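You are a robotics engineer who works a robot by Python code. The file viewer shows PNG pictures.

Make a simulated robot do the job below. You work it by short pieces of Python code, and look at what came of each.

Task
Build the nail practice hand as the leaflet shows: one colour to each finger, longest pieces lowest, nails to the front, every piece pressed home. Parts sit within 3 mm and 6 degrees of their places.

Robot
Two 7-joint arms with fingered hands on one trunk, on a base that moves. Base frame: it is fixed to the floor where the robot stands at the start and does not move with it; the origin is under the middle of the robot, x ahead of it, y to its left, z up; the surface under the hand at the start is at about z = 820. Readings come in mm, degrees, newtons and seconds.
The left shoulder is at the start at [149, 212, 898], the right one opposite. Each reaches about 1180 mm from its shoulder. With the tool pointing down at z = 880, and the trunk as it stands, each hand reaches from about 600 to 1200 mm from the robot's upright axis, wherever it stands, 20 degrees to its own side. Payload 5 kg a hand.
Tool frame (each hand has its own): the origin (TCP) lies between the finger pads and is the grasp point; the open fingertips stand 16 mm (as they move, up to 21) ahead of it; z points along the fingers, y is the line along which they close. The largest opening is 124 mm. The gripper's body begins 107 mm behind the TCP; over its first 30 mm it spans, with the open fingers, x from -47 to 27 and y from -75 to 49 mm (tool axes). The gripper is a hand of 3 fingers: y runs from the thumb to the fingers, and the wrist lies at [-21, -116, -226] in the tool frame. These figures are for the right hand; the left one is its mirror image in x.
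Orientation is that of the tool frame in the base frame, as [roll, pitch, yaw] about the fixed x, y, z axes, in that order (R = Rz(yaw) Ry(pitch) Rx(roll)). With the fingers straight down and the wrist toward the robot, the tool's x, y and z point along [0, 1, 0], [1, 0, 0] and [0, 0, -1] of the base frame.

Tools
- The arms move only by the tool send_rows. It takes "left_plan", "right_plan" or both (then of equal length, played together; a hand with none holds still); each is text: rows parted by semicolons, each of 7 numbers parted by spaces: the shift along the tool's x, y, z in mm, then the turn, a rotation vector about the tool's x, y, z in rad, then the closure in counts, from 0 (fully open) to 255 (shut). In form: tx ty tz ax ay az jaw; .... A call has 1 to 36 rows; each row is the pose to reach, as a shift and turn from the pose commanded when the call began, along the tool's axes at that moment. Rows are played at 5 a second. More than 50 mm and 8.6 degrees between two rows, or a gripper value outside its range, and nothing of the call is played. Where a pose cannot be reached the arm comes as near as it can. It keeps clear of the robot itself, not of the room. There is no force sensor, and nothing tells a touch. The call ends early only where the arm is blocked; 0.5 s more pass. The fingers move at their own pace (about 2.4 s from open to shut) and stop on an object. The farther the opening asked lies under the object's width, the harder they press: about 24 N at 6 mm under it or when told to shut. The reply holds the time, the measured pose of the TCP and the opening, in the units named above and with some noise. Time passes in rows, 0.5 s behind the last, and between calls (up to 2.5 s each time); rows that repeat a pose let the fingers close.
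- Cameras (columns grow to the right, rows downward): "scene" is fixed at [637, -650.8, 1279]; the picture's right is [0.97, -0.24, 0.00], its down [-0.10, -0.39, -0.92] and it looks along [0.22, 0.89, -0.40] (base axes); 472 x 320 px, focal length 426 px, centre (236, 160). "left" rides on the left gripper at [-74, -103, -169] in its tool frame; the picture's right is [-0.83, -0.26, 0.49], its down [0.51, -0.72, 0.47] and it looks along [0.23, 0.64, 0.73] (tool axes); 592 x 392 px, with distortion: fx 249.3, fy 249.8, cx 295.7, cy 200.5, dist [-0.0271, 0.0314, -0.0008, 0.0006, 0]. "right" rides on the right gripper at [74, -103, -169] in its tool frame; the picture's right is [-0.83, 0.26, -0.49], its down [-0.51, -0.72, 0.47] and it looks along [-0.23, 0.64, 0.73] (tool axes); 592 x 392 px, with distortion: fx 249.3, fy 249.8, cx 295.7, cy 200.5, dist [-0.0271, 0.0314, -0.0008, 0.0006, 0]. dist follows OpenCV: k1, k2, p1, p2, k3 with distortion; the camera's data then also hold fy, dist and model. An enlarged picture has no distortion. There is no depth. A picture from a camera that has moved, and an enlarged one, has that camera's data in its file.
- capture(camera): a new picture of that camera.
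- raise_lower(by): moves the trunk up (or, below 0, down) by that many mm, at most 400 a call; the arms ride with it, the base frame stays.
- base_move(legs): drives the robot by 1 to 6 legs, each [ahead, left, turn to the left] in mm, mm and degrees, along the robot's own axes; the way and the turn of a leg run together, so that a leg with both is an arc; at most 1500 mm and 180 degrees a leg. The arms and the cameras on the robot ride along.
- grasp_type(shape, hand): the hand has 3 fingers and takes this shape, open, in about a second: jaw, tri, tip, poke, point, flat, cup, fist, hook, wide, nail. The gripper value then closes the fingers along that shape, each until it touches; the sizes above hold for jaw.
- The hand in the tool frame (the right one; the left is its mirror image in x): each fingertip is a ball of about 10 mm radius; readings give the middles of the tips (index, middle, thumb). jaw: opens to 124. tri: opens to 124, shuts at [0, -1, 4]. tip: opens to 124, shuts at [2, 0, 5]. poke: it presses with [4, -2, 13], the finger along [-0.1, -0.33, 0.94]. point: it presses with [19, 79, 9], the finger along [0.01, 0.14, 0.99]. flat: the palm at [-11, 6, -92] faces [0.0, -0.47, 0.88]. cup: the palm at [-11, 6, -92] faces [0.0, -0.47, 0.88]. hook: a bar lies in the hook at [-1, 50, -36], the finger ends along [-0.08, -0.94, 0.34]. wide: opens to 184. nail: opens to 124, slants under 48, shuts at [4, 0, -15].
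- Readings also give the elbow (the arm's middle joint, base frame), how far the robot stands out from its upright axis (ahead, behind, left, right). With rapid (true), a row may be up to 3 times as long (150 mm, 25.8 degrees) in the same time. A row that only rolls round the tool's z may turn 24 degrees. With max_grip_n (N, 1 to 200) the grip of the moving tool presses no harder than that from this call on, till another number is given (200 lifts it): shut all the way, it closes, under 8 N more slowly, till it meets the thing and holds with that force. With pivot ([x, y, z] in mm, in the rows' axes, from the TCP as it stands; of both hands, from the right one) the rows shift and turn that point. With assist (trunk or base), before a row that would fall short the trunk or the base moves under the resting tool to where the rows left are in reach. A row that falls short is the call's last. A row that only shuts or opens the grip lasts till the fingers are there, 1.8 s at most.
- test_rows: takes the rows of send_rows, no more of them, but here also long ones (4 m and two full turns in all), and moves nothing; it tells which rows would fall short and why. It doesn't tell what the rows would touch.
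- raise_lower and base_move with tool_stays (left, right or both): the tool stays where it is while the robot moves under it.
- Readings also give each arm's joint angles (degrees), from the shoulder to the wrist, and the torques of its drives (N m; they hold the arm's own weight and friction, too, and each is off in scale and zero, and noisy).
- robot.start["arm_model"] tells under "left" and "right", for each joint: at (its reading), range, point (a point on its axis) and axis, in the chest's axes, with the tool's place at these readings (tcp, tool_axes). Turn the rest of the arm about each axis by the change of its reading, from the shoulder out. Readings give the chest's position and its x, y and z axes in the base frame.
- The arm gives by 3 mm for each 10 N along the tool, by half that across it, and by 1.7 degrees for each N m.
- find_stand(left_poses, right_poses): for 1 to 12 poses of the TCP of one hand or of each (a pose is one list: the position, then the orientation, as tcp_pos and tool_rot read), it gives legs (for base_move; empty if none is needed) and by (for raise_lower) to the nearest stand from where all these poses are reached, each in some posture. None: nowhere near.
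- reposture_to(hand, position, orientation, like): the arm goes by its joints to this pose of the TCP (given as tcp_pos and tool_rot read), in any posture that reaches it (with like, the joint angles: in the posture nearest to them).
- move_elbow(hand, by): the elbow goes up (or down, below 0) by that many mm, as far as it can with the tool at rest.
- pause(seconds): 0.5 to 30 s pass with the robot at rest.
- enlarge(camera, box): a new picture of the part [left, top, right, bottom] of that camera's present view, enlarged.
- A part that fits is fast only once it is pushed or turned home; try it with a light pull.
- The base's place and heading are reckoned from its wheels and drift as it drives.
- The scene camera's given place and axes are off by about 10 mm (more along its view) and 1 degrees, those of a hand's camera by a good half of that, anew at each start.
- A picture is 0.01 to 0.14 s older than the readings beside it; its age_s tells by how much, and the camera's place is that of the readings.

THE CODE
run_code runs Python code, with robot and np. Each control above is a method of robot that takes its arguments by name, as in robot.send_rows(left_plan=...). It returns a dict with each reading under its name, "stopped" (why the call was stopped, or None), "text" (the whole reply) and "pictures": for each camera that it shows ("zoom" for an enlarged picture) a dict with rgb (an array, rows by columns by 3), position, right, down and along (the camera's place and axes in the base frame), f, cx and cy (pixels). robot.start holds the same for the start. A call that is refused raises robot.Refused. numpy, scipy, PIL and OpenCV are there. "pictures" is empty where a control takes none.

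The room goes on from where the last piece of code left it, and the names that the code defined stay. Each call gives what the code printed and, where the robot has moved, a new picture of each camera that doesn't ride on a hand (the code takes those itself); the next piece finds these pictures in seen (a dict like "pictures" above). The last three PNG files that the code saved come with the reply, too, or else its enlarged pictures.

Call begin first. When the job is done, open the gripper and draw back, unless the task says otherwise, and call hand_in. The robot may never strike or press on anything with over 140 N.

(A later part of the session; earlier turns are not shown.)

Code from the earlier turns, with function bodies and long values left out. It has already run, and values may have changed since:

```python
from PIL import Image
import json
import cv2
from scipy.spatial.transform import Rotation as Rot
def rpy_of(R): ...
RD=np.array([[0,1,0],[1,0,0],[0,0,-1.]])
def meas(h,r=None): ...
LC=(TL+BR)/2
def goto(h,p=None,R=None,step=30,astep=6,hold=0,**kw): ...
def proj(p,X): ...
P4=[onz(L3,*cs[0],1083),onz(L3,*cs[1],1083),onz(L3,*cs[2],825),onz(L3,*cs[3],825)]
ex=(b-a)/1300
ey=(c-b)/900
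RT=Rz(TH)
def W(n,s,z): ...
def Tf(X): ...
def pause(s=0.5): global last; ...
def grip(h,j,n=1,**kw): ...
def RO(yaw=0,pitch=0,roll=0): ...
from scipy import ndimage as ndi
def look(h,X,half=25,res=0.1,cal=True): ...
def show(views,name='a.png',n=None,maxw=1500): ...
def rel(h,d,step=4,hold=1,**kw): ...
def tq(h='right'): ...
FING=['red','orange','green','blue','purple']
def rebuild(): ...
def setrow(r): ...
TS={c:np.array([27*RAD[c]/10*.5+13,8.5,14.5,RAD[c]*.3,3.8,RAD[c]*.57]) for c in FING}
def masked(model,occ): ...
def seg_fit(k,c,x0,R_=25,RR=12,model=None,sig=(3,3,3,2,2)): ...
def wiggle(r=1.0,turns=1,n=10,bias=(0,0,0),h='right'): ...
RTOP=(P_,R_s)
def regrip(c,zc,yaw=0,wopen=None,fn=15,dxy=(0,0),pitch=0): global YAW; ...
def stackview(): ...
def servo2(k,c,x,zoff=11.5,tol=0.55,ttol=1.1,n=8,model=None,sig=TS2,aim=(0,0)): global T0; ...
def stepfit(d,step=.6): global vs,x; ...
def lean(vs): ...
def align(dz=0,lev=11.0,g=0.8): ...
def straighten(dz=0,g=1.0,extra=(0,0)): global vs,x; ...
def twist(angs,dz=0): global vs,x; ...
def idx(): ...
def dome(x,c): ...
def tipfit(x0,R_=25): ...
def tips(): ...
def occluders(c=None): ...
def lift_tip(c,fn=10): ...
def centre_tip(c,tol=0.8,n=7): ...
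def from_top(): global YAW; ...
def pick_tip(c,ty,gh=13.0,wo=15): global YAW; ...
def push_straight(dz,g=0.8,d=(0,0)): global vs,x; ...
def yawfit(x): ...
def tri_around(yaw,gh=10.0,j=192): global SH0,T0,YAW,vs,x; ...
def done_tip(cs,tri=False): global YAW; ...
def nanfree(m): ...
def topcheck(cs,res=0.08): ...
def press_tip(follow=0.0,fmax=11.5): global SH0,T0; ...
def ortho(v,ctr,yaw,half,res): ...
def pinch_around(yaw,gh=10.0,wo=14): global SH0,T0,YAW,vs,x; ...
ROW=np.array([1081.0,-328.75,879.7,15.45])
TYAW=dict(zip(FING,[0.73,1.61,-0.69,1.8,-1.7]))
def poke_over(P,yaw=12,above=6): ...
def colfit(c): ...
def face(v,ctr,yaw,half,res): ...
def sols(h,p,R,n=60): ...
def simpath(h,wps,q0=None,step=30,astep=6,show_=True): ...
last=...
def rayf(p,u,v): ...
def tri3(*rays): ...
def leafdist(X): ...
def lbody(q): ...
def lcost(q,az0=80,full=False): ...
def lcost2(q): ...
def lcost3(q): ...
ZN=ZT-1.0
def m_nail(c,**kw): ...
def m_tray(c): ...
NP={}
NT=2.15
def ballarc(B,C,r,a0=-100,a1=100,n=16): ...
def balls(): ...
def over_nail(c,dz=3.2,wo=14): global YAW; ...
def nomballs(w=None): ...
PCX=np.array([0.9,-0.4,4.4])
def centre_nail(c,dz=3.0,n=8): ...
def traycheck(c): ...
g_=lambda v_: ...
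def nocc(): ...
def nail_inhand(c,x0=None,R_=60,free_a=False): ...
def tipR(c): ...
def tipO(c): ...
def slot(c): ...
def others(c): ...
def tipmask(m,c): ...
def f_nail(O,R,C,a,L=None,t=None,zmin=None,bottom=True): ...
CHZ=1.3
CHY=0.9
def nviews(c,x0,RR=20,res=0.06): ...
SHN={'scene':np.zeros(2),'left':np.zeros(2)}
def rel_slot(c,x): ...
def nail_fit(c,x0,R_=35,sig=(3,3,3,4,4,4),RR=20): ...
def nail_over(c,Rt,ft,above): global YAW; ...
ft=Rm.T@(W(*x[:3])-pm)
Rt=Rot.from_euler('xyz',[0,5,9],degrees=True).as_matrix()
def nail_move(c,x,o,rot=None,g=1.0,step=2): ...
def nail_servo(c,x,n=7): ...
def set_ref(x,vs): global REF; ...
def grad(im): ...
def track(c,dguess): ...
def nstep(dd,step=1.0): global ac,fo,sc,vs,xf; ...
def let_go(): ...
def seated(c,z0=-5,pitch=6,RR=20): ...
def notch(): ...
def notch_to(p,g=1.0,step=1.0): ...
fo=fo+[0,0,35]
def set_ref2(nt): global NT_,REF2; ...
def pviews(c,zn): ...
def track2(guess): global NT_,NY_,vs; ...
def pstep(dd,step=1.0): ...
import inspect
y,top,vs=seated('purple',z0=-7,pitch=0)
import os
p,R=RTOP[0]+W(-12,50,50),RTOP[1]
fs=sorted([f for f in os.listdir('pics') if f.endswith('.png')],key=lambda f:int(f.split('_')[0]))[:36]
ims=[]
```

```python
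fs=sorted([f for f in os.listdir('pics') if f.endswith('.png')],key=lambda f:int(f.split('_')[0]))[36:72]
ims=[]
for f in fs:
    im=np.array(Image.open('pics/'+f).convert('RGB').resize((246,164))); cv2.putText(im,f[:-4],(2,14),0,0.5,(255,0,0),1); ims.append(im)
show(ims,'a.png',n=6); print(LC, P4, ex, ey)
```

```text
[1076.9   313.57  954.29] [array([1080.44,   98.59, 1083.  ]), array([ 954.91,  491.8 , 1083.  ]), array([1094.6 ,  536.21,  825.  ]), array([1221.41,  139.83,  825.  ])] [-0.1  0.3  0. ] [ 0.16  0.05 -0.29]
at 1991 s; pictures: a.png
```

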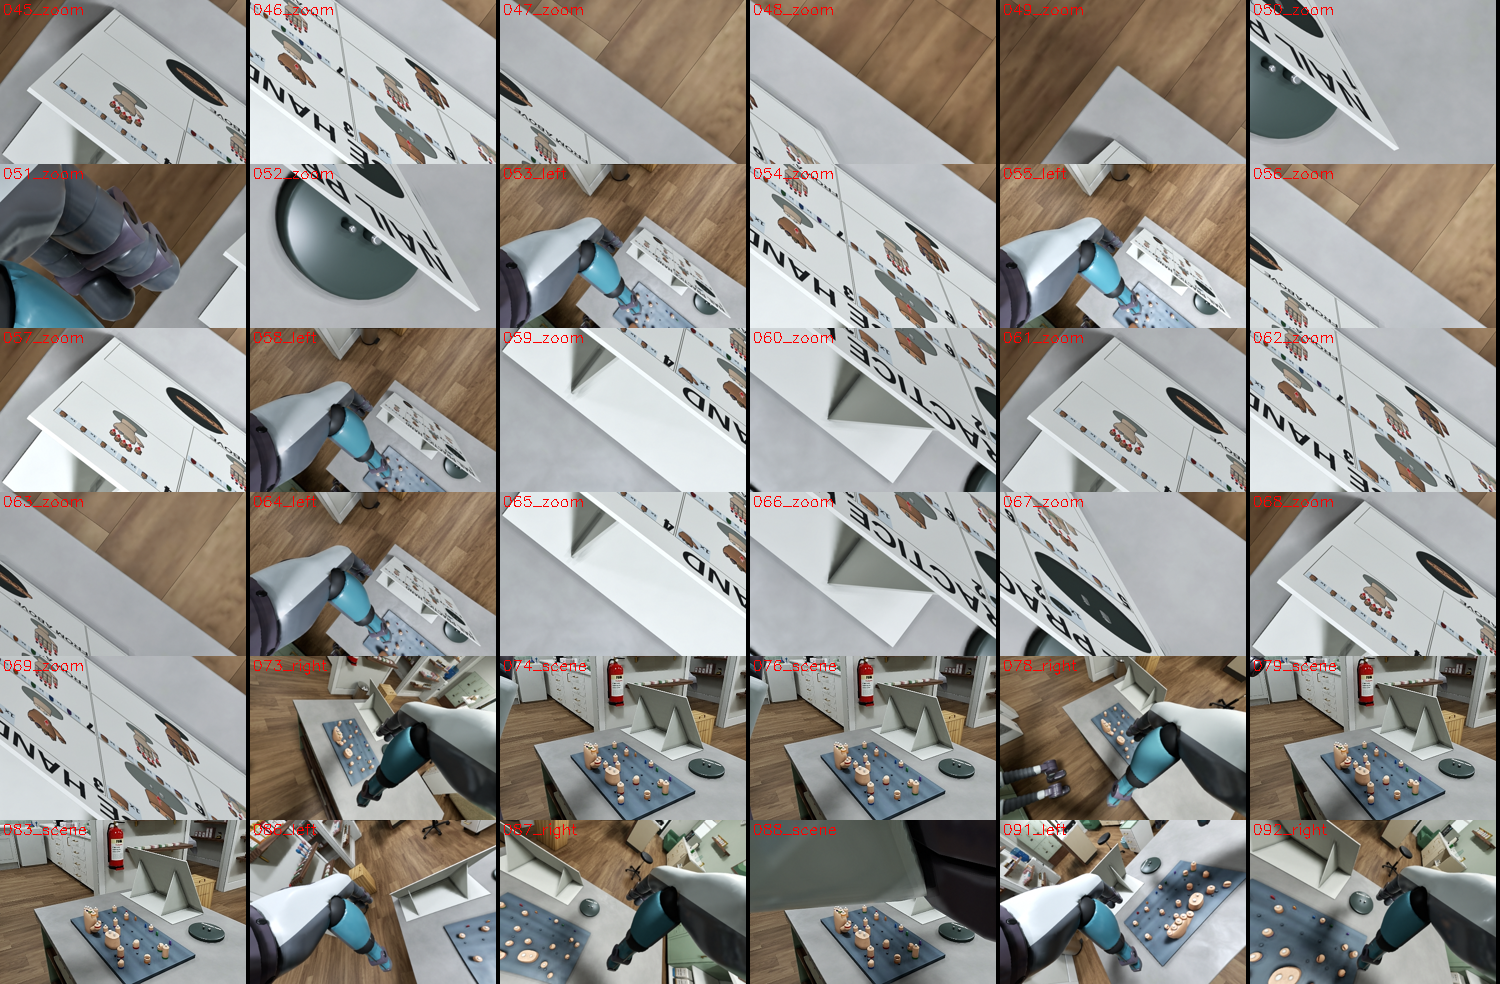

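```python
p=robot.capture(camera='left')['pictures']['left']
Image.fromarray(cv2.resize(p['rgb'],None,fx=2,fy=2,interpolation=cv2.INTER_CUBIC)).save('a.png')
def loadpic(n):
    d=json.load(open(f'pics/{n}.json')); d={k:(np.array(v) if isinstance(v,list) else v) for k,v in d.items()}; d['rgb']=np.array(Image.open(f'pics/{n}.png').convert('RGB')); return d
z=loadpic('062_zoom'); print(z.keys())
TLp,TRp,BRp,BLp=P4
eu=(TRp-TLp); ev=(BLp-TLp)
A,B=np.meshgrid(np.linspace(0.42,0.85,1200),np.linspace(0.2,1.05,1200))
Pp=TLp+A[...,None]*eu+B[...,None]*ev
u=proj(z,Pp.reshape(-1,3)).reshape(1200,1200,2).astype('f4')
Image.fromarray(cv2.remap(z['rgb'],u[...,0],u[...,1],cv2.INTER_CUBIC)).save('b.png')
```

```text
dict_keys(['position', 'right', 'down', 'along', 'f', 'cx', 'cy', 'age_s', 'rgb'])
at 1993 s; pictures: a.png, b.png
```

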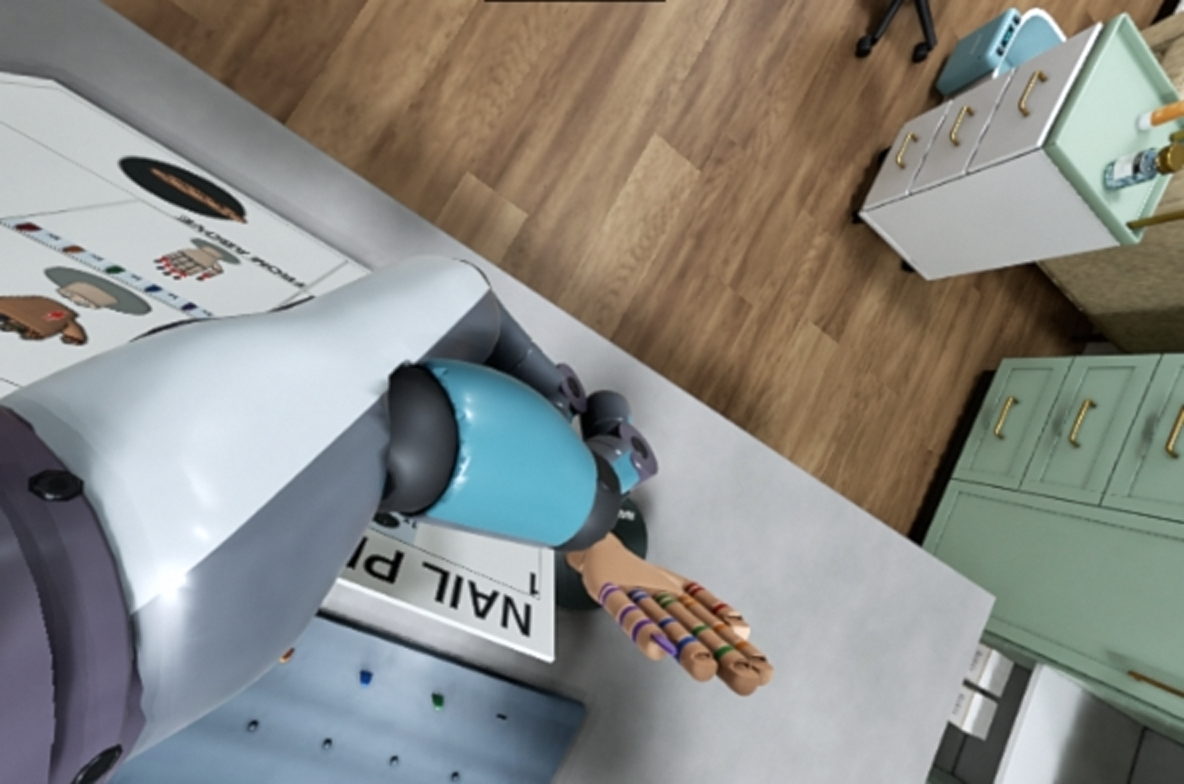

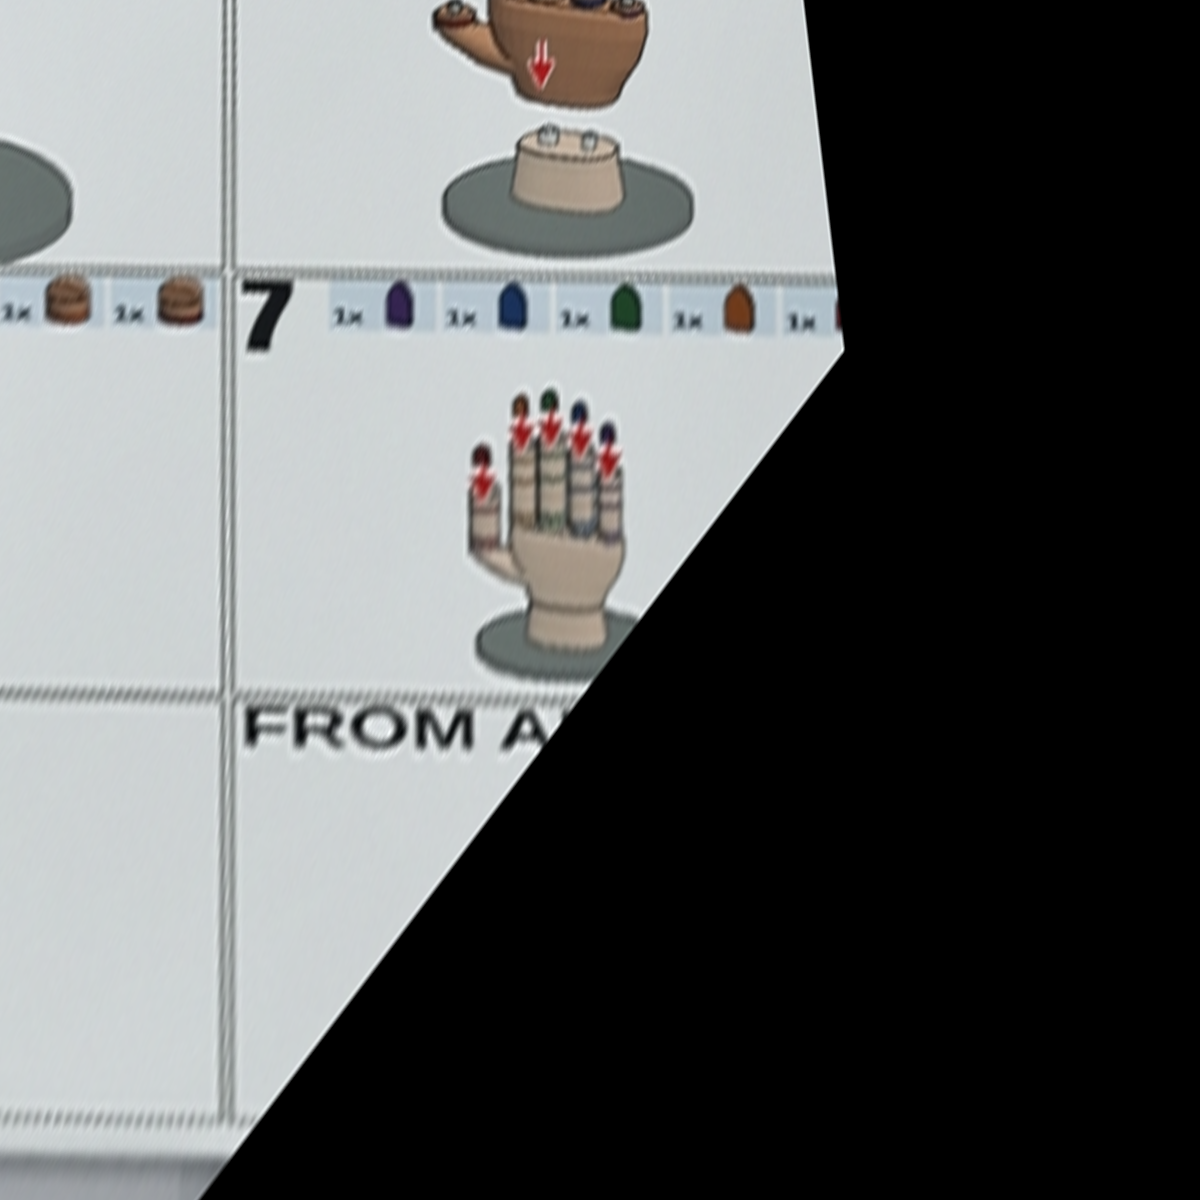

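```python
outs=[]
for nme in ['054_zoom','062_zoom']:
    z=loadpic(nme)
    A,B=np.meshgrid(np.linspace(0.15,0.55,750),np.linspace(0.62,1.05,560))
    Pp=TLp+A[...,None]*eu+B[...,None]*ev
    u=proj(z,Pp.reshape(-1,3)).reshape(*A.shape,2).astype('f4')
    outs.append(cv2.remap(z['rgb'],u[...,0],u[...,1],cv2.INTER_CUBIC))
show(outs,'a.png')
```

```text
at 1993 s; pictures: a.png
```

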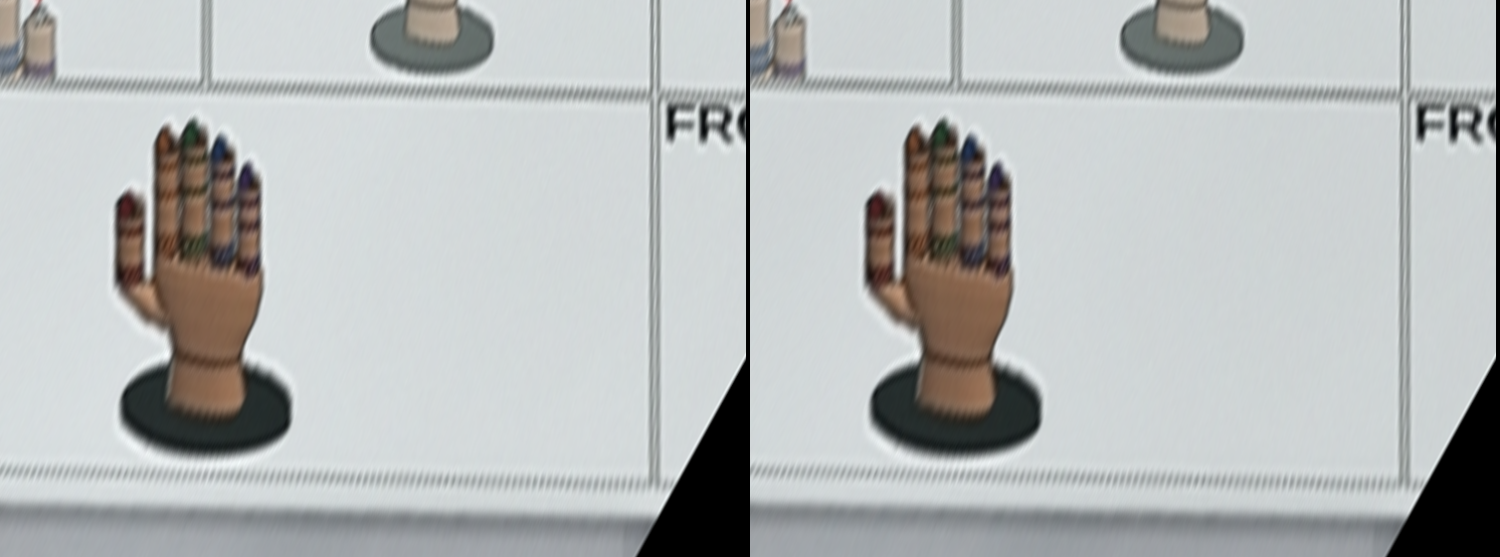

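```python
print(Tf(meas('right')[0]))
goto('right',W(1100,-460,1150),RO(-10),step=20,astep=4,quiet=True)
goto('right',RTOP[0]+W(-12,50,50),RTOP[1],step=20,astep=4,hold=1,quiet=True); pause(.5)
vs=topcheck(FING); show(vs,'a.png',n=3)
goto('right',RTOP[0]+W(5,-15,-10),RTOP[1],step=15,astep=4,hold=1,quiet=True); pause(.5)
vs=[look('right',slot(c),12,0.05) for c in ['orange','green','blue']]
ims=[np.uint8(255*(v['rgb']/255.)**0.5) for v in vs]; show(ims,'b.png')
print(Tf(vs[0]['position']))
```

```text
[1043.21 -368.83 1148.6 ]
red yaw 15.41 off [-0.5   0.23] [0.83]
orange yaw 15.93 off [-0.28 -0.09] [0.87]
green yaw 14.2 off [-0.04 -0.08] [0.82]
blue yaw 15.9 off [ 0.26 -0.23] [0.96]
purple yaw 12.9 off [ 0.46 -0.12] [0.84]
row yaw 14.713655021221987 origin 1081.2434931877312 -328.5546972233584 tips rel. to row [ 0.7   1.21 -0.51  1.18 -1.81]
[1110.84 -433.43 1277.55]
at 2007 s; pictures: scene, a.png, b.png
```

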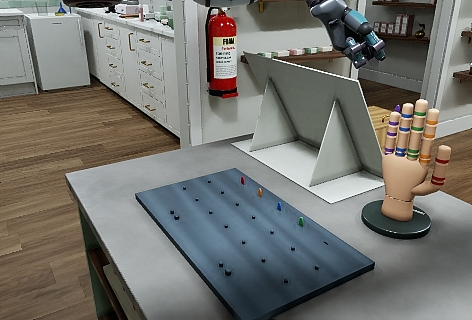

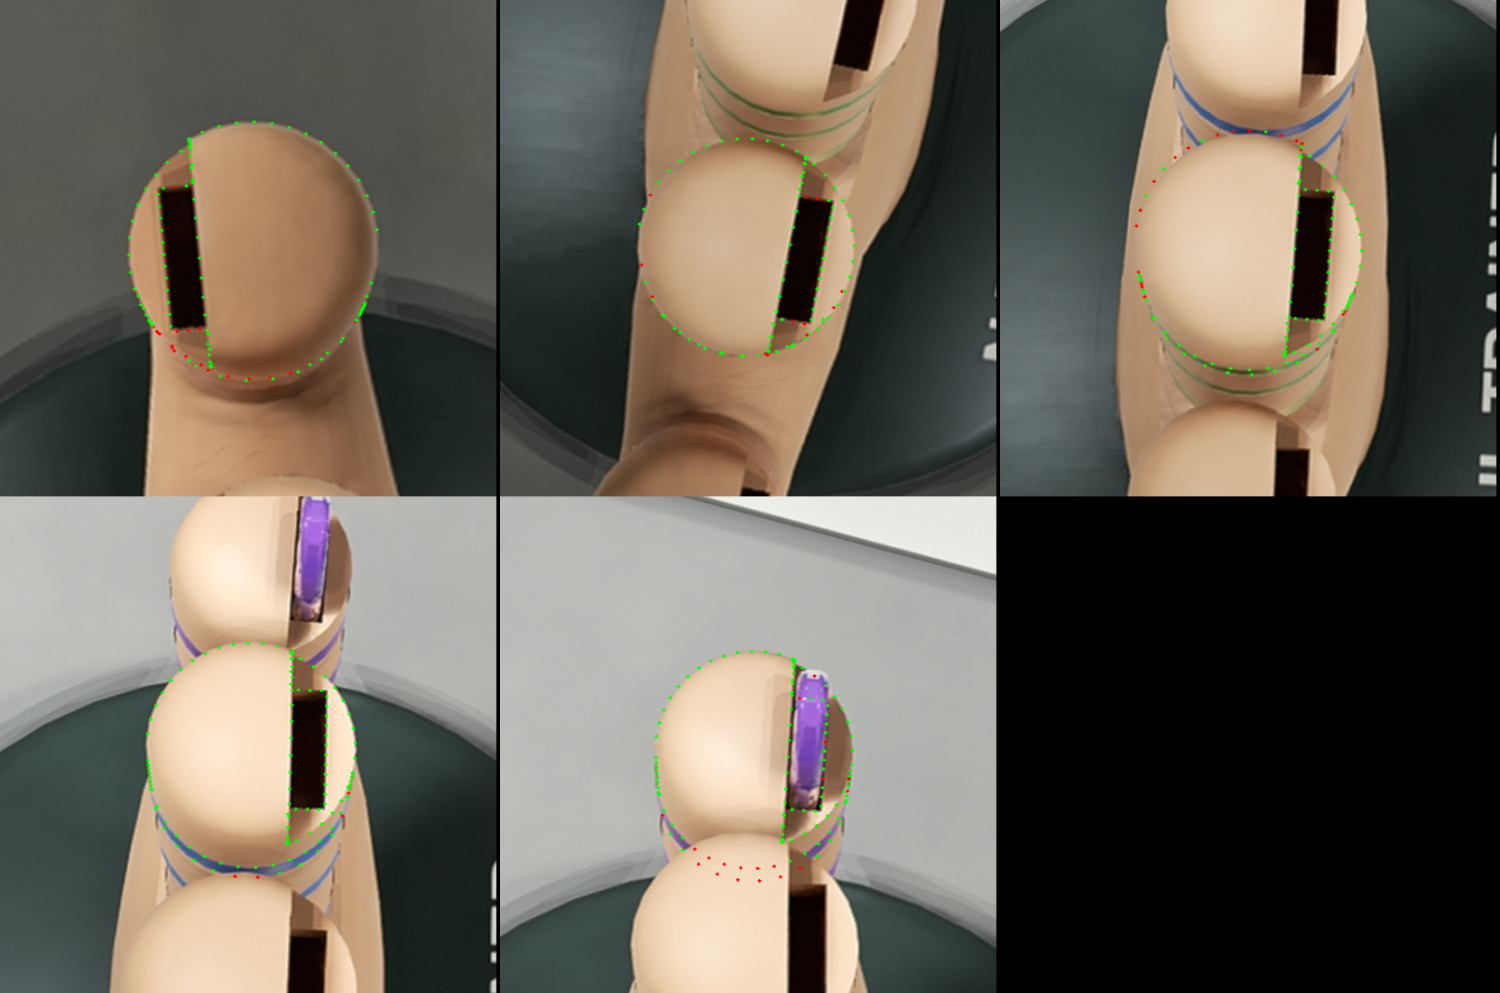

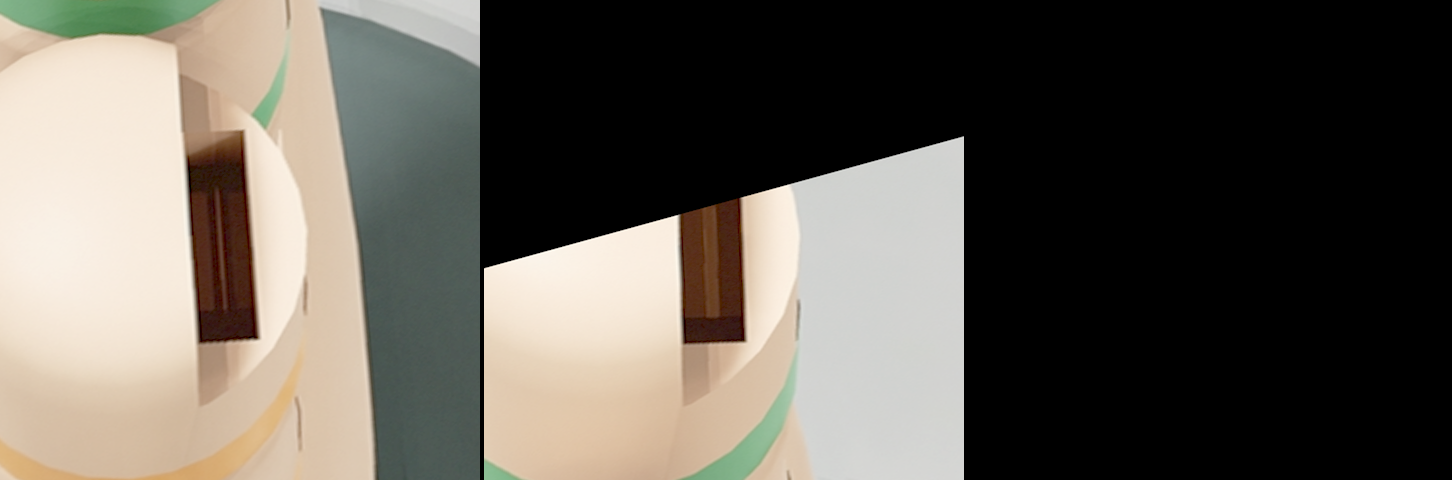

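```python
def slotview(c,n=4,half=9,res=0.03):
    vv_=[look('right',slot(c),half,res) for i in range(n)]
    v=vv_[0]; v['avg']=np.mean([w_['rgb'].astype('f4') for w_ in vv_],0); return v
def enh(a,hi=40): return np.uint8(255*np.clip(a/hi,0,1)**0.8)
vA=slotview('orange')
goto('right',RTOP[0]+W(-14,35,-20),RTOP[1],step=15,astep=4,hold=1,quiet=True); pause(.5)
vB=slotview('orange'); vC=slotview('green'); vD=slotview('blue')
for v in(vA,vB,vC,vD): print(Tf(v['position']),Tf(v['along']), v['avg'][280:320,290:310].mean((0,1)))
show([enh(v['avg'],60) for v in(vA,vB,vC,vD)],'a.png',n=2)
```

```text
[1110.87 -433.65 1277.45] [-0.07  0.31 -0.95] [20.29  5.15  1.88]
[1089.41 -386.5  1268.26] [ 0.03  0.12 -0.99] [15.98  3.53  1.7 ]
[1089.38 -386.59 1268.36] [ 0.    0.23 -0.97] [16.01  3.77  2.01]
[1089.29 -386.56 1268.36] [-0.03  0.31 -0.95] [15.97  3.57  1.76]
at 2014 s; pictures: scene, a.png
```

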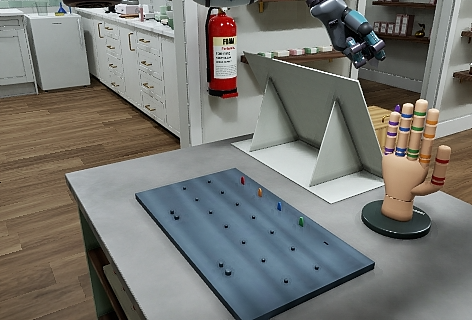

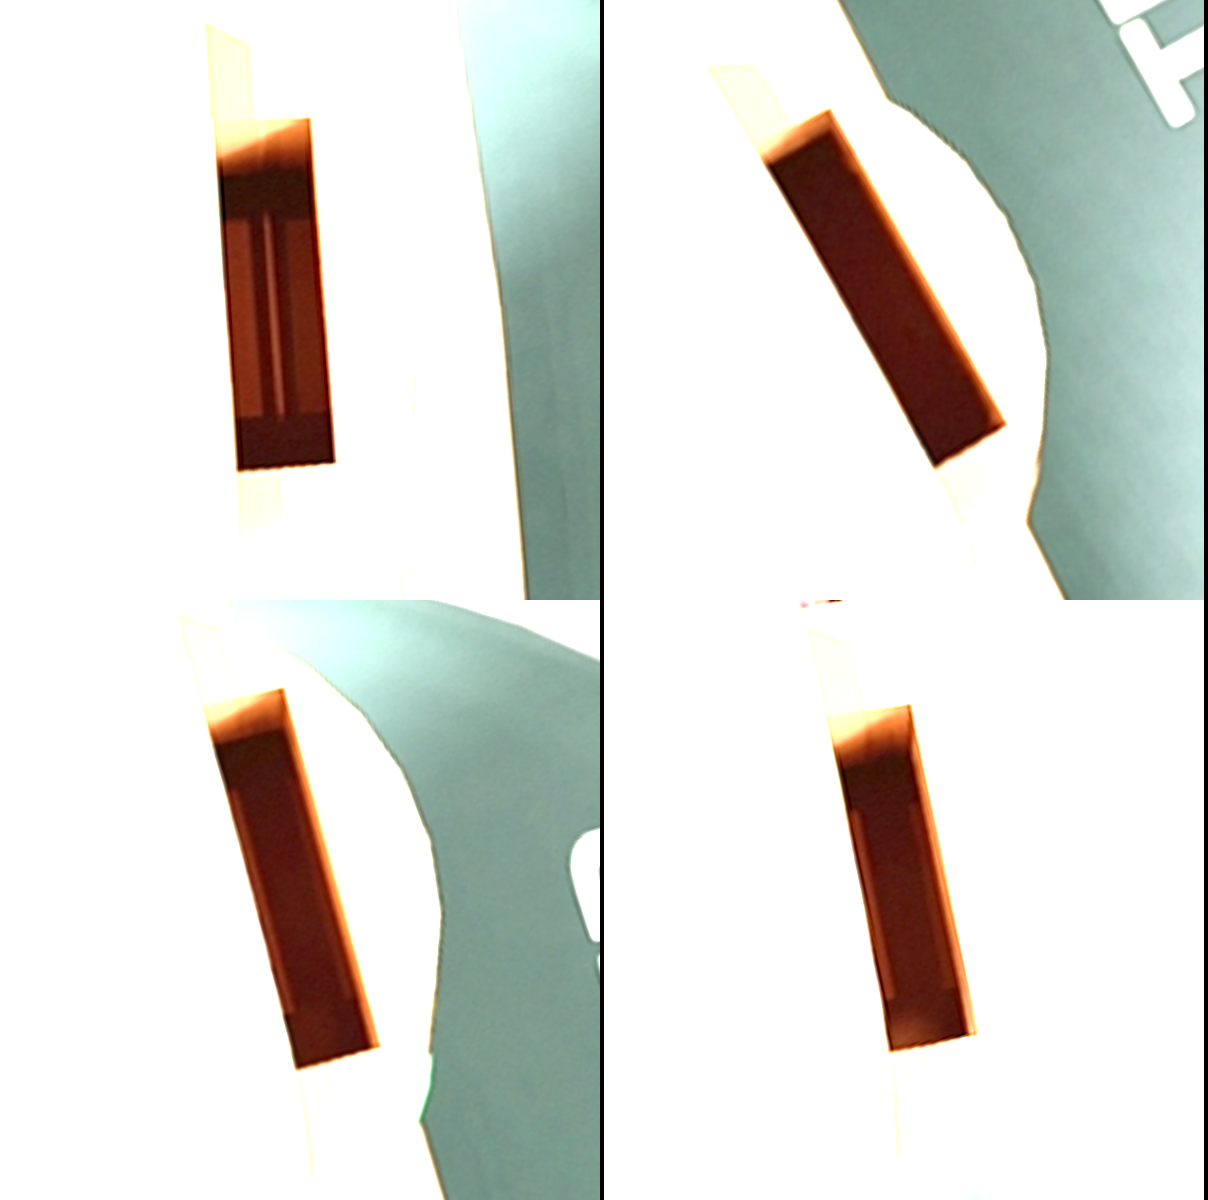

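```python
import matplotlib
```

```text
Traceback (most recent call last):
  File "code233", line 1, in <module>
    import matplotlib
ModuleNotFoundError: No module named 'matplotlib'
at 2014 s; pictures: none, as the robot has not moved
```

```python
ROW=np.array([*topcheck.row[:2],ROW[2],topcheck.row[2]]); PYAW=ROW[3]; setrow(ROW); rebuild()
for c_,y_ in zip(FING,[0.7,1.4,-0.6,1.5,-1.75]): TYAW[c_]=y_
print(PCX, ZN, NT, CHZ, CHY)
for c_,v in (('orange',vA),('orange',vB),('green',vC),('blue',vD)):
    R=tipR(c_); zs=np.arange(-3,10,0.25)
    prof=np.mean([ndi.map_coordinates(v['avg'][...,0],proj(v,slot(c_)+np.array([R@[dx,TS[c_][5],-z] for z in zs]))[:,::-1].T,order=1) for dx in(-.6,-.3,0,.3,.6)],0)
    print(c_,' '.join(f'{z:g}:{p:.0f}' for z,p in zip(zs,prof)))
```

```text
[ 0.9 -0.4  4.4] 832.8 2.15 1.3 0.9
orange -3:171 -2.75:171 -2.5:170 -2.25:169 -2:168 -1.75:170 -1.5:167 -1.25:136 -1:106 -0.75:99 -0.5:95 -0.25:87 0:78 0.25:70 0.5:63 0.75:56 1:51 1.25:46 1.5:41 1.75:36 2:32 2.25:28 2.5:24 2.75:21 3:18 3.25:14 3.5:12 3.75:10 4:9 4.25:8 4.5:9 4.75:9 5:9 5.25:9 5.5:9 5.75:9 6:9 6.25:10 6.5:9 6.75:10 7:10 7.25:10 7.5:10 7.75:11 8:11 8.25:13 8.5:14 8.75:15 9:15 9.25:16 9.5:16 9.75:16
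orange -3:47 -2.75:44 -2.5:42 -2.25:39 -2:35 -1.75:30 -1.5:26 -1.25:21 -1:17 -0.75:15 -0.5:13 -0.25:12 0:11 0.25:11 0.5:11 0.75:11 1:11 1.25:11 1.5:11 1.75:11 2:11 2.25:11 2.5:11 2.75:11 3:11 3.25:11 3.5:11 3.75:11 4:11 4.25:11 4.5:11 4.75:11 5:11 5.25:11 5.5:11 5.75:11 6:11 6.25:11 6.5:11 6.75:12 7:12 7.25:12 7.5:12 7.75:12 8:12 8.25:12 8.5:12 8.75:12 9:12 9.25:12 9.5:12 9.75:12
green -3:93 -2.75:89 -2.5:84 -2.25:76 -2:68 -1.75:61 -1.5:56 -1.25:52 -1:48 -0.75:44 -0.5:40 -0.25:37 0:33 0.25:30 0.5:28 0.75:26 1:23 1.25:18 1.5:14 1.75:12 2:11 2.25:11 2.5:11 2.75:11 3:11 3.25:11 3.5:11 3.75:11 4:11 4.25:11 4.5:11 4.75:11 5:11 5.25:11 5.5:11 5.75:12 6:12 6.25:12 6.5:12 6.75:12 7:12 7.25:13 7.5:13 7.75:14 8:14 8.25:14 8.5:15 8.75:15 9:15 9.25:16 9.5:15 9.75:15
blue -3:156 -2.75:122 -2.5:102 -2.25:100 -2:96 -1.75:89 -1.5:80 -1.25:73 -1:66 -0.75:58 -0.5:52 -0.25:46 0:41 0.25:36 0.5:32 0.75:28 1:24 1.25:20 1.5:17 1.75:15 2:12 2.25:11 2.5:10 2.75:11 3:11 3.25:11 3.5:11 3.75:11 4:11 4.25:11 4.5:12 4.75:12 5:12 5.25:12 5.5:12 5.75:13 6:13 6.25:13 6.5:14 6.75:14 7:15 7.25:15 7.5:15 7.75:16 8:16 8.25:16 8.5:16 8.75:16 9:17 9.25:17 9.5:17 9.75:17
at 2014 s; pictures: none, as the robot has not moved
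```

```python
goto('right',RTOP[0]+W(-12,30,40),RTOP[1],step=15,astep=4,quiet=True)
from_top()
c='blue'; WOP=14; RN=RO(-8,-3,0)
over_nail(c)
e,q,vs=traycheck(c); show(vs,'a.png')
```

```text
nail [-1.96  0.01  1.03] [0.46, 0.85] ball q [0.62, 0.46] [ 0.1 -0.3  1.8  0.8] top from pinch (tool) [-1.53 -3.22 -3.61]
at 2034 s; pictures: scene, a.png
```

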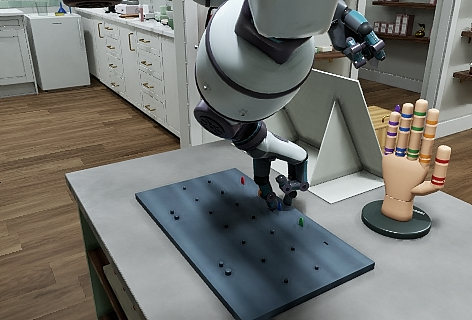

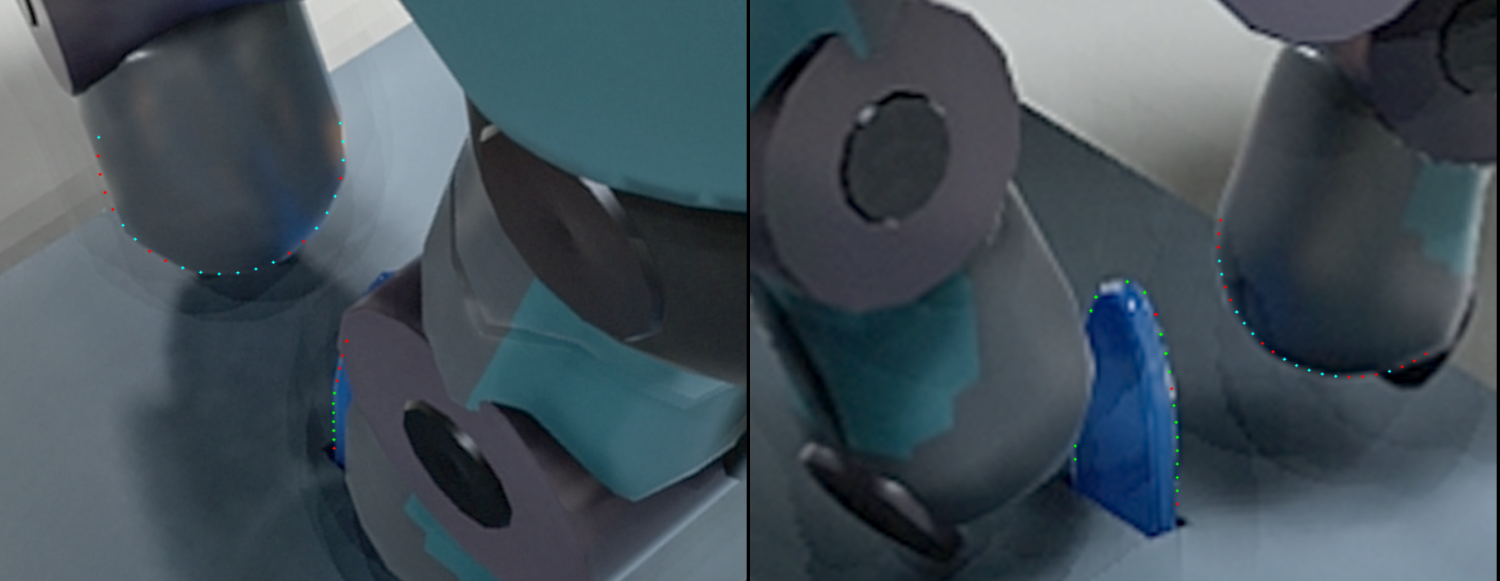

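```python
vs=centre_nail(c,3.0); show(vs,'a.png')
```

```text
nail [-1.94  0.01  1.04] [0.62, 0.76] ball q [0.62, 0.58] [ 0.1 -0.2  1.7  0.8] top from pinch (tool) [-1.53 -3.21 -3.63]
nail [-1.39  0.97  0.26] [0.55, 0.82] ball q [0.71, 0.58] [ 0.2 -0.5  1.8  0.7] top from pinch (tool) [-0.26 -1.19 -2.44]
at 2035 s; pictures: scene, a.png
```

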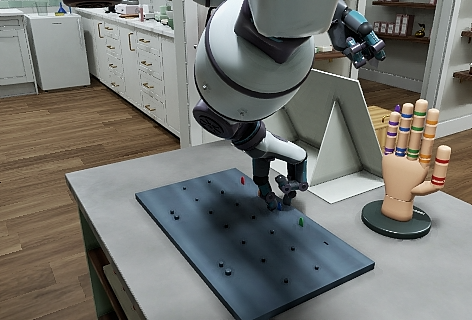

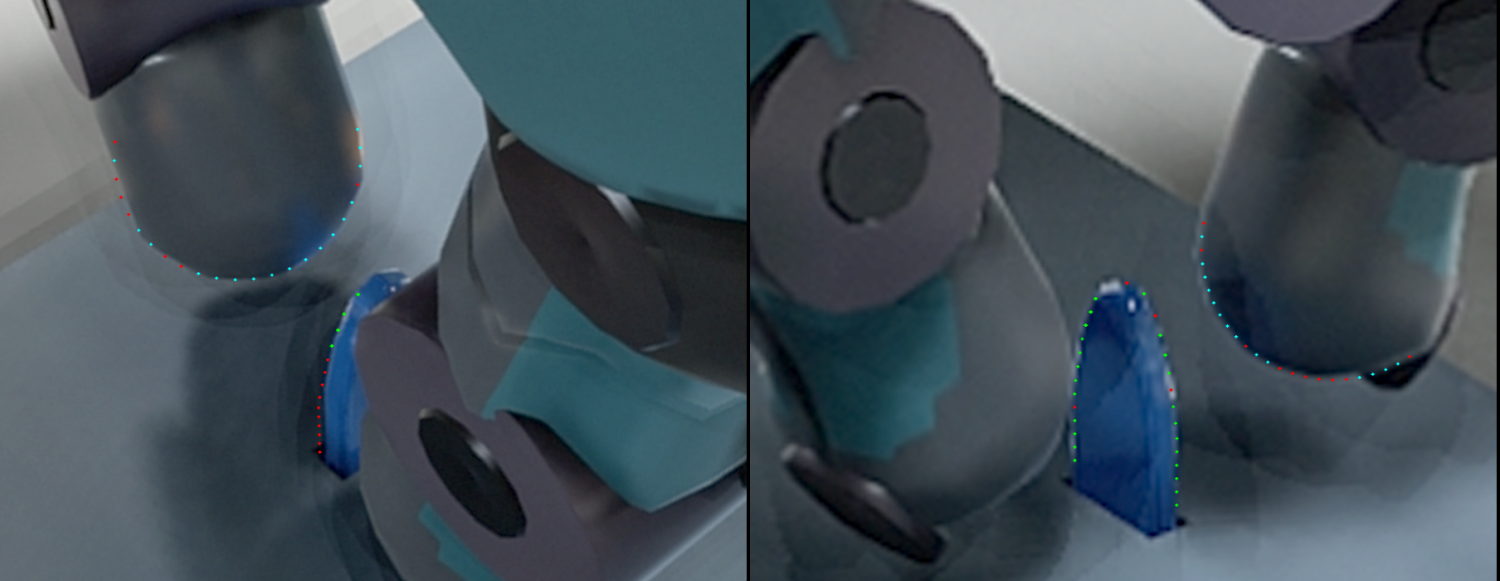

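```python
Xn=W(*NP[c])-[0,0,6]
v_a=look('scene',Xn,(16,22),0.05)
grip('right',255,5,max_grip_n=6); pause(.5); print('w',last['right_grip_width'])
v_b=look('scene',Xn,(16,22),0.05); pA=meas('right')[0]
rel('right',(0,0,10),step=1.5,quiet=True); pause(.5); print(Tf(meas('right')[0]-pA))
v_c=look('scene',Xn,(16,22),0.05); v_d=look('right',Xn,(16,22),0.05)
show([np.uint8(255*(v['rgb']/255.)**0.65) for v in(v_a,v_b,v_c,v_d)],'a.png')
```

```text
w 0.0
[-1.84  0.13 12.  ]
at 2040 s; pictures: scene, a.png
```

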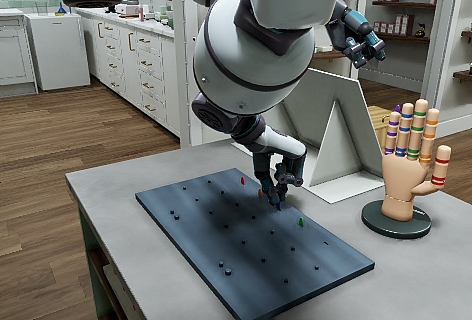

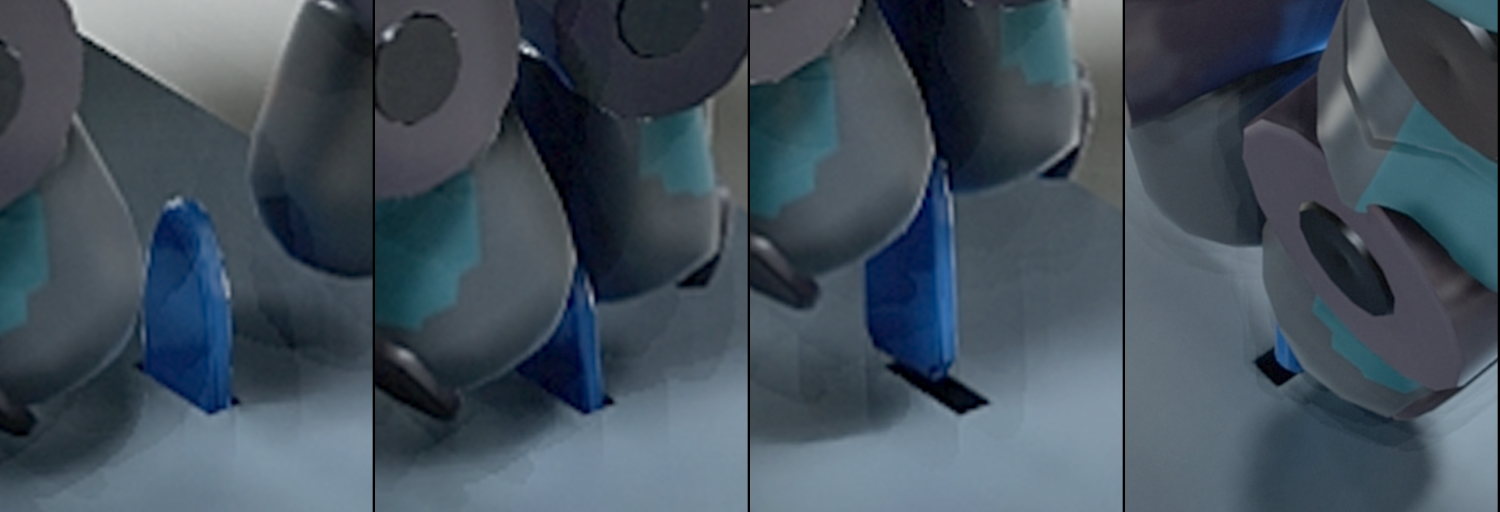

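```python
NL=26.0
rel('right',(0,0,15),step=5,quiet=True); WOP=0
print(Rot.from_matrix(Rt).as_euler('xyz',degrees=True), ft)
x0=nail_over(c,Rt,ft,above=22)
print(x0)
x,vs,q,qs=nail_fit(c,x0,R_=70,sig=(4,4,4,6,6,8)); show(vs,'a.png')
```

```text
[0. 5. 9.] [ 1.34 -2.13 27.8 ]
[np.float64(1085.6795048853135), np.float64(-316.89834189938637), np.float64(1074.54717497669), 0, 0, np.float64(16.21365502122199)]
nail-slot [ 2.21 -2.26 20.01] rot [-0.11 -3.83  2.77] sd [0.03 0.05 0.03 0.35 0.64 0.68] q [0.73, 0.67] [0.87, 0.74] sh [ 0.35 -0.03] [-0.14  1.05]
at 2050 s; pictures: scene, a.png
```

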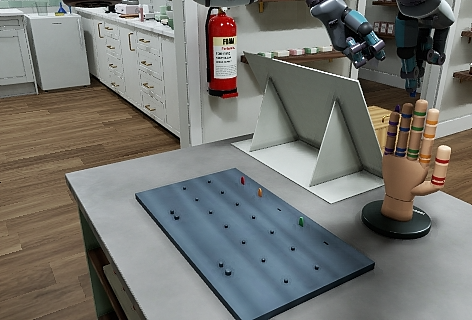

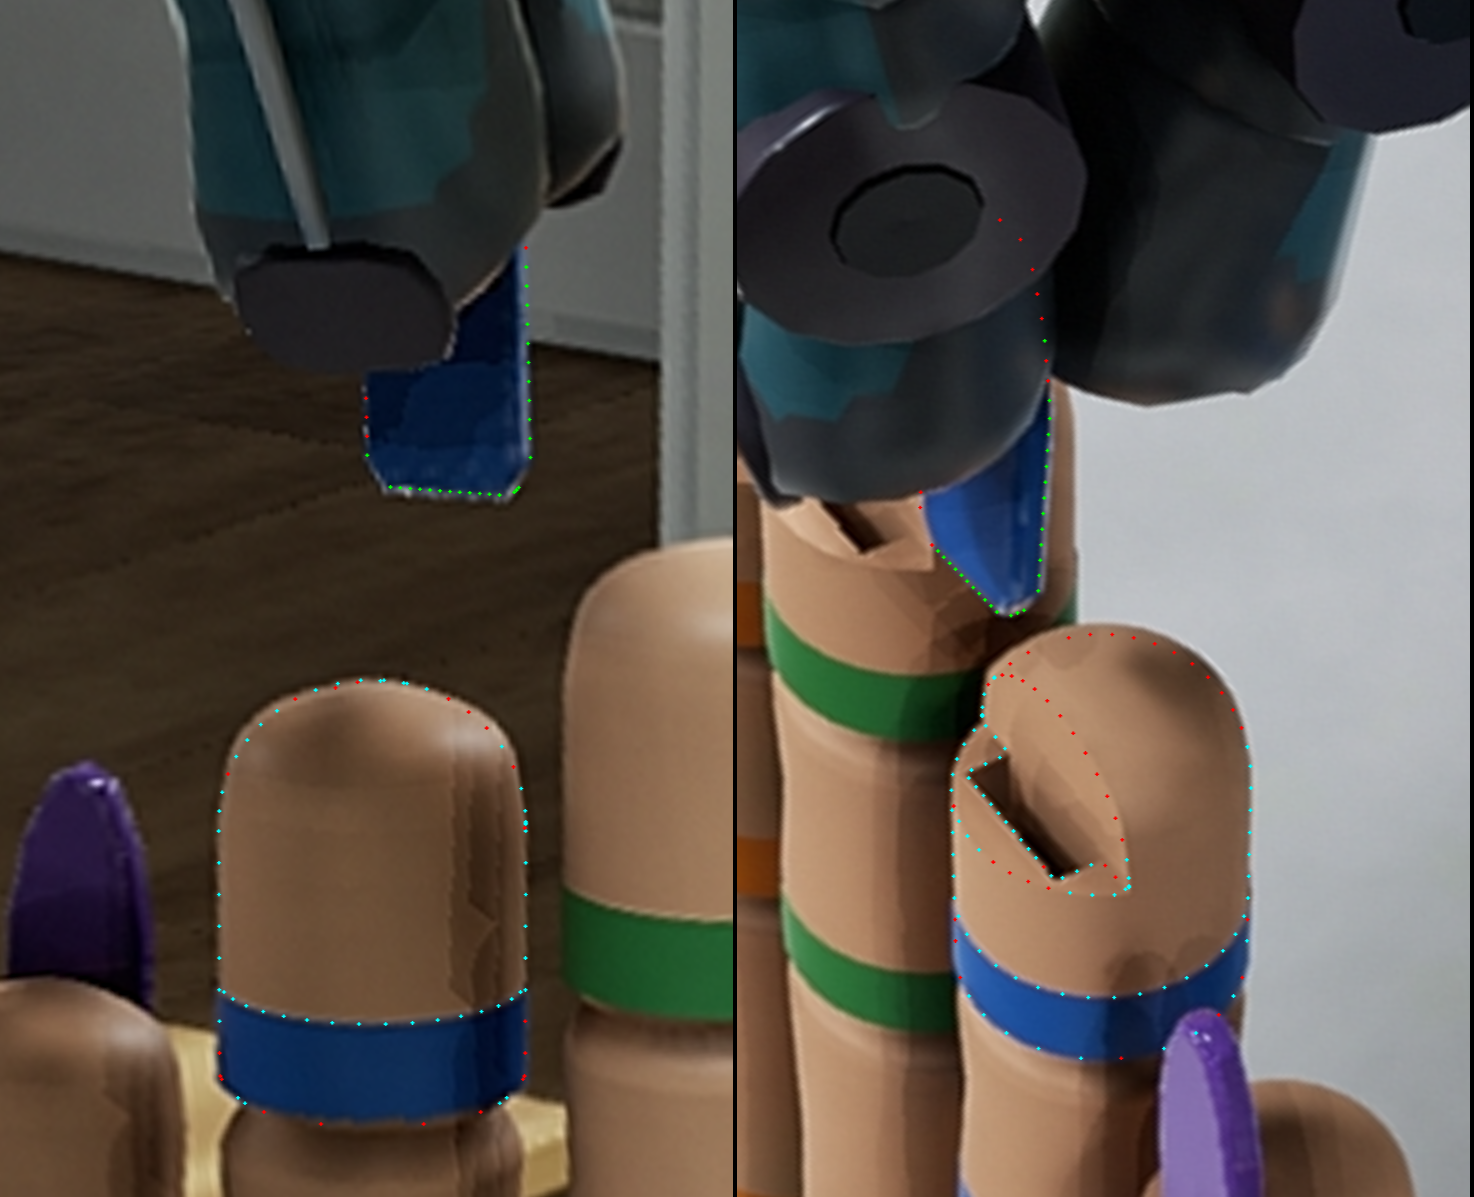

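```python
def nail_servo(c,x,n=7,r0=(0,2.,0)):
    o0=np.array([0.5,0,TS[c][0]-TS[c][2]+2.5]); r0=np.array(r0,float)
    for it in range(n):
        o,a=rel_slot(c,x); fixrot=np.abs(a-r0).max()>1.5 and it<4
        if not fixrot and abs(o[0]-o0[0])<0.7 and abs(o[1])<0.45 and abs(o[2]-o0[2])<1.6: return x,True
        ot=o0.copy()
        if abs(o[2]-o0[2])<1.3: ot[2]=o[2]
        x0=nail_move(c,x,ot,r0 if fixrot else None)
        x,globals()['vs'],q,qs=nail_fit(c,x0)
        if min(q)<0.35 or min(qs)<0.3: print('POOR FIT'); return x,False
    return x,False
x,ok=nail_servo(c,x); print(ok); show(vs,'a.png')
```

```text
nail-slot [-0.14 -0.61 12.57] rot [-0.09  2.11 -0.08] sd [0.04 0.06 0.03 0.23 0.42 0.66] q [0.74, 0.74] [0.88, 0.56] sh [ 0.33 -0.04] [-0.13  0.92]
nail-slot [ 0.56  0.11 12.58] rot [-0.19  2.48  0.44] sd [0.03 0.05 0.03 0.27 0.42 0.59] q [0.74, 0.74] [0.97, 0.66] sh [ 0.34 -0.03] [-0.09  1.  ]
True
at 2053 s; pictures: scene, a.png
```

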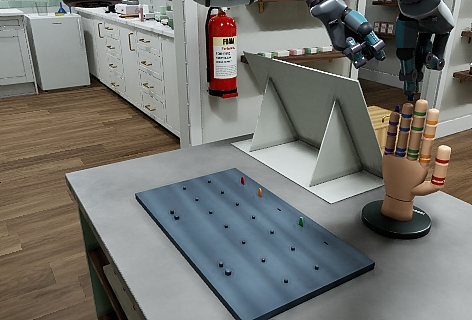

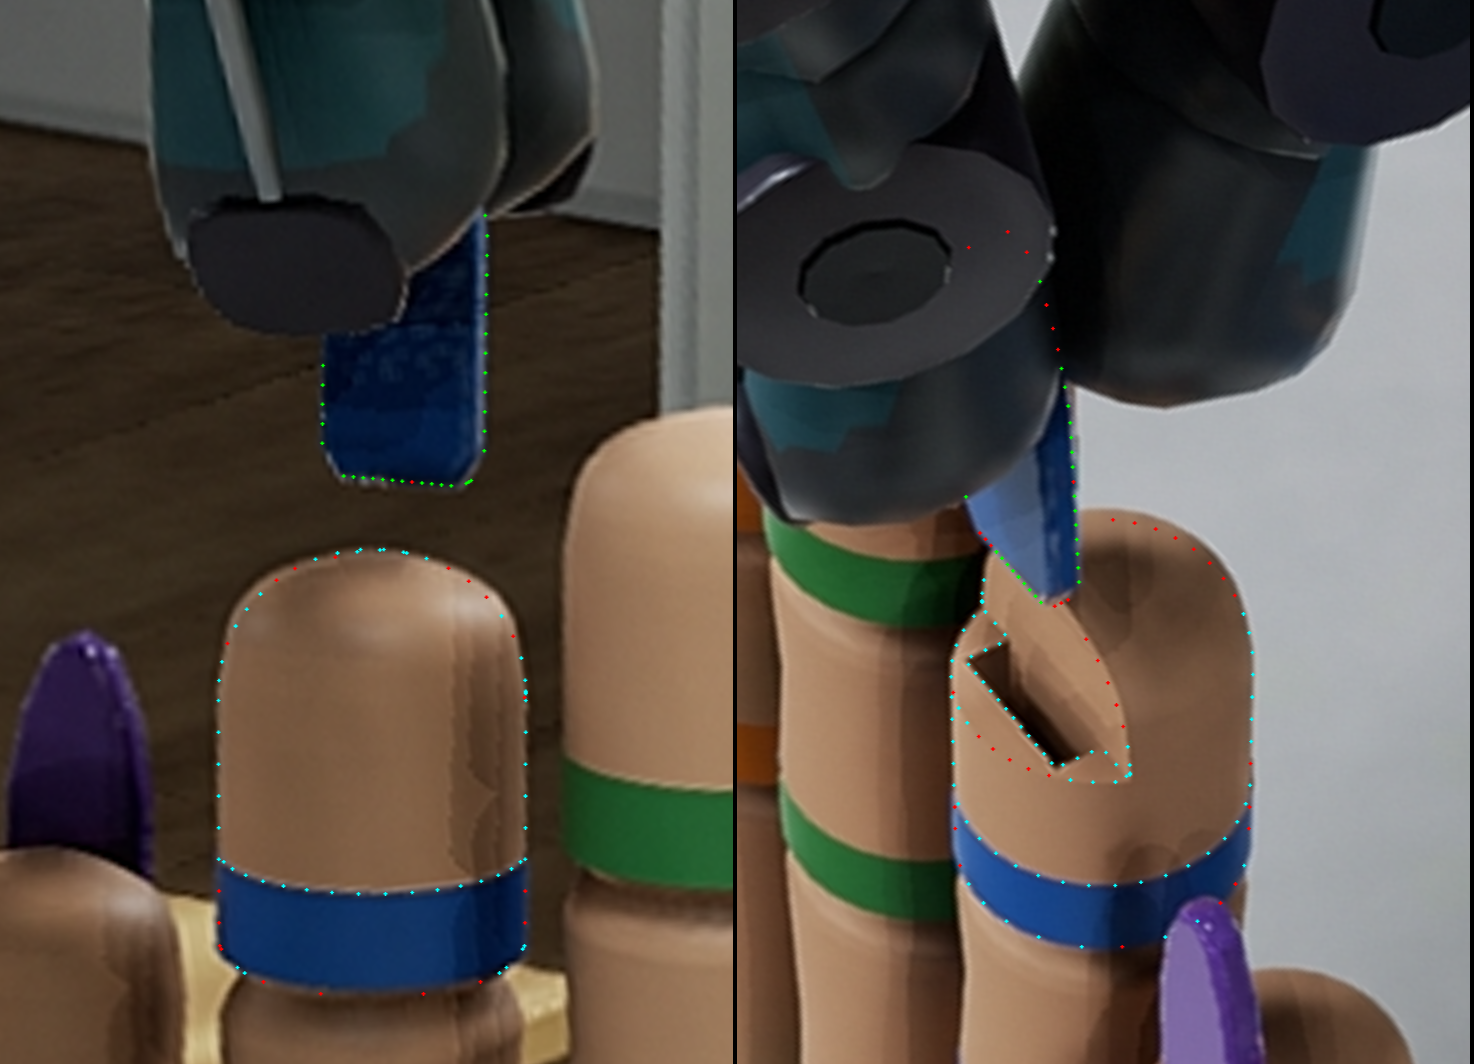

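```python
GD=NL-2.8; set_ref(x,vs); T0=tq(); xf=x.copy()
o,a=rel_slot(c,x)
nstep([0,0,-5],step=1.5); nstep([0,0,2.5-fo[2]],step=1.5); show(vs,'a.png')
```

```text
free foot [ 1.86 -0.44  8.18] res 0.02 match [0.85, 0.79] | swing [-1.28  0.45  3.02 -0.19] foot [ 1.71 -1.01  8.38] [0.66] reg [0.7, 0.75] sh [ 0.34 -0.03] F [-0.1   0.32  0.36]
free foot [1.05 0.84 1.84] res 0.15 match [0.82, 0.65] | swing [ 4.13 -0.74 -2.19  0.44] foot [1.37 2.58 1.44] [0.56] reg [0.74, 0.8] sh [ 0.34 -0.02] F [ 0.54  0.01 -0.28]
at 2056 s; pictures: scene, a.png
```

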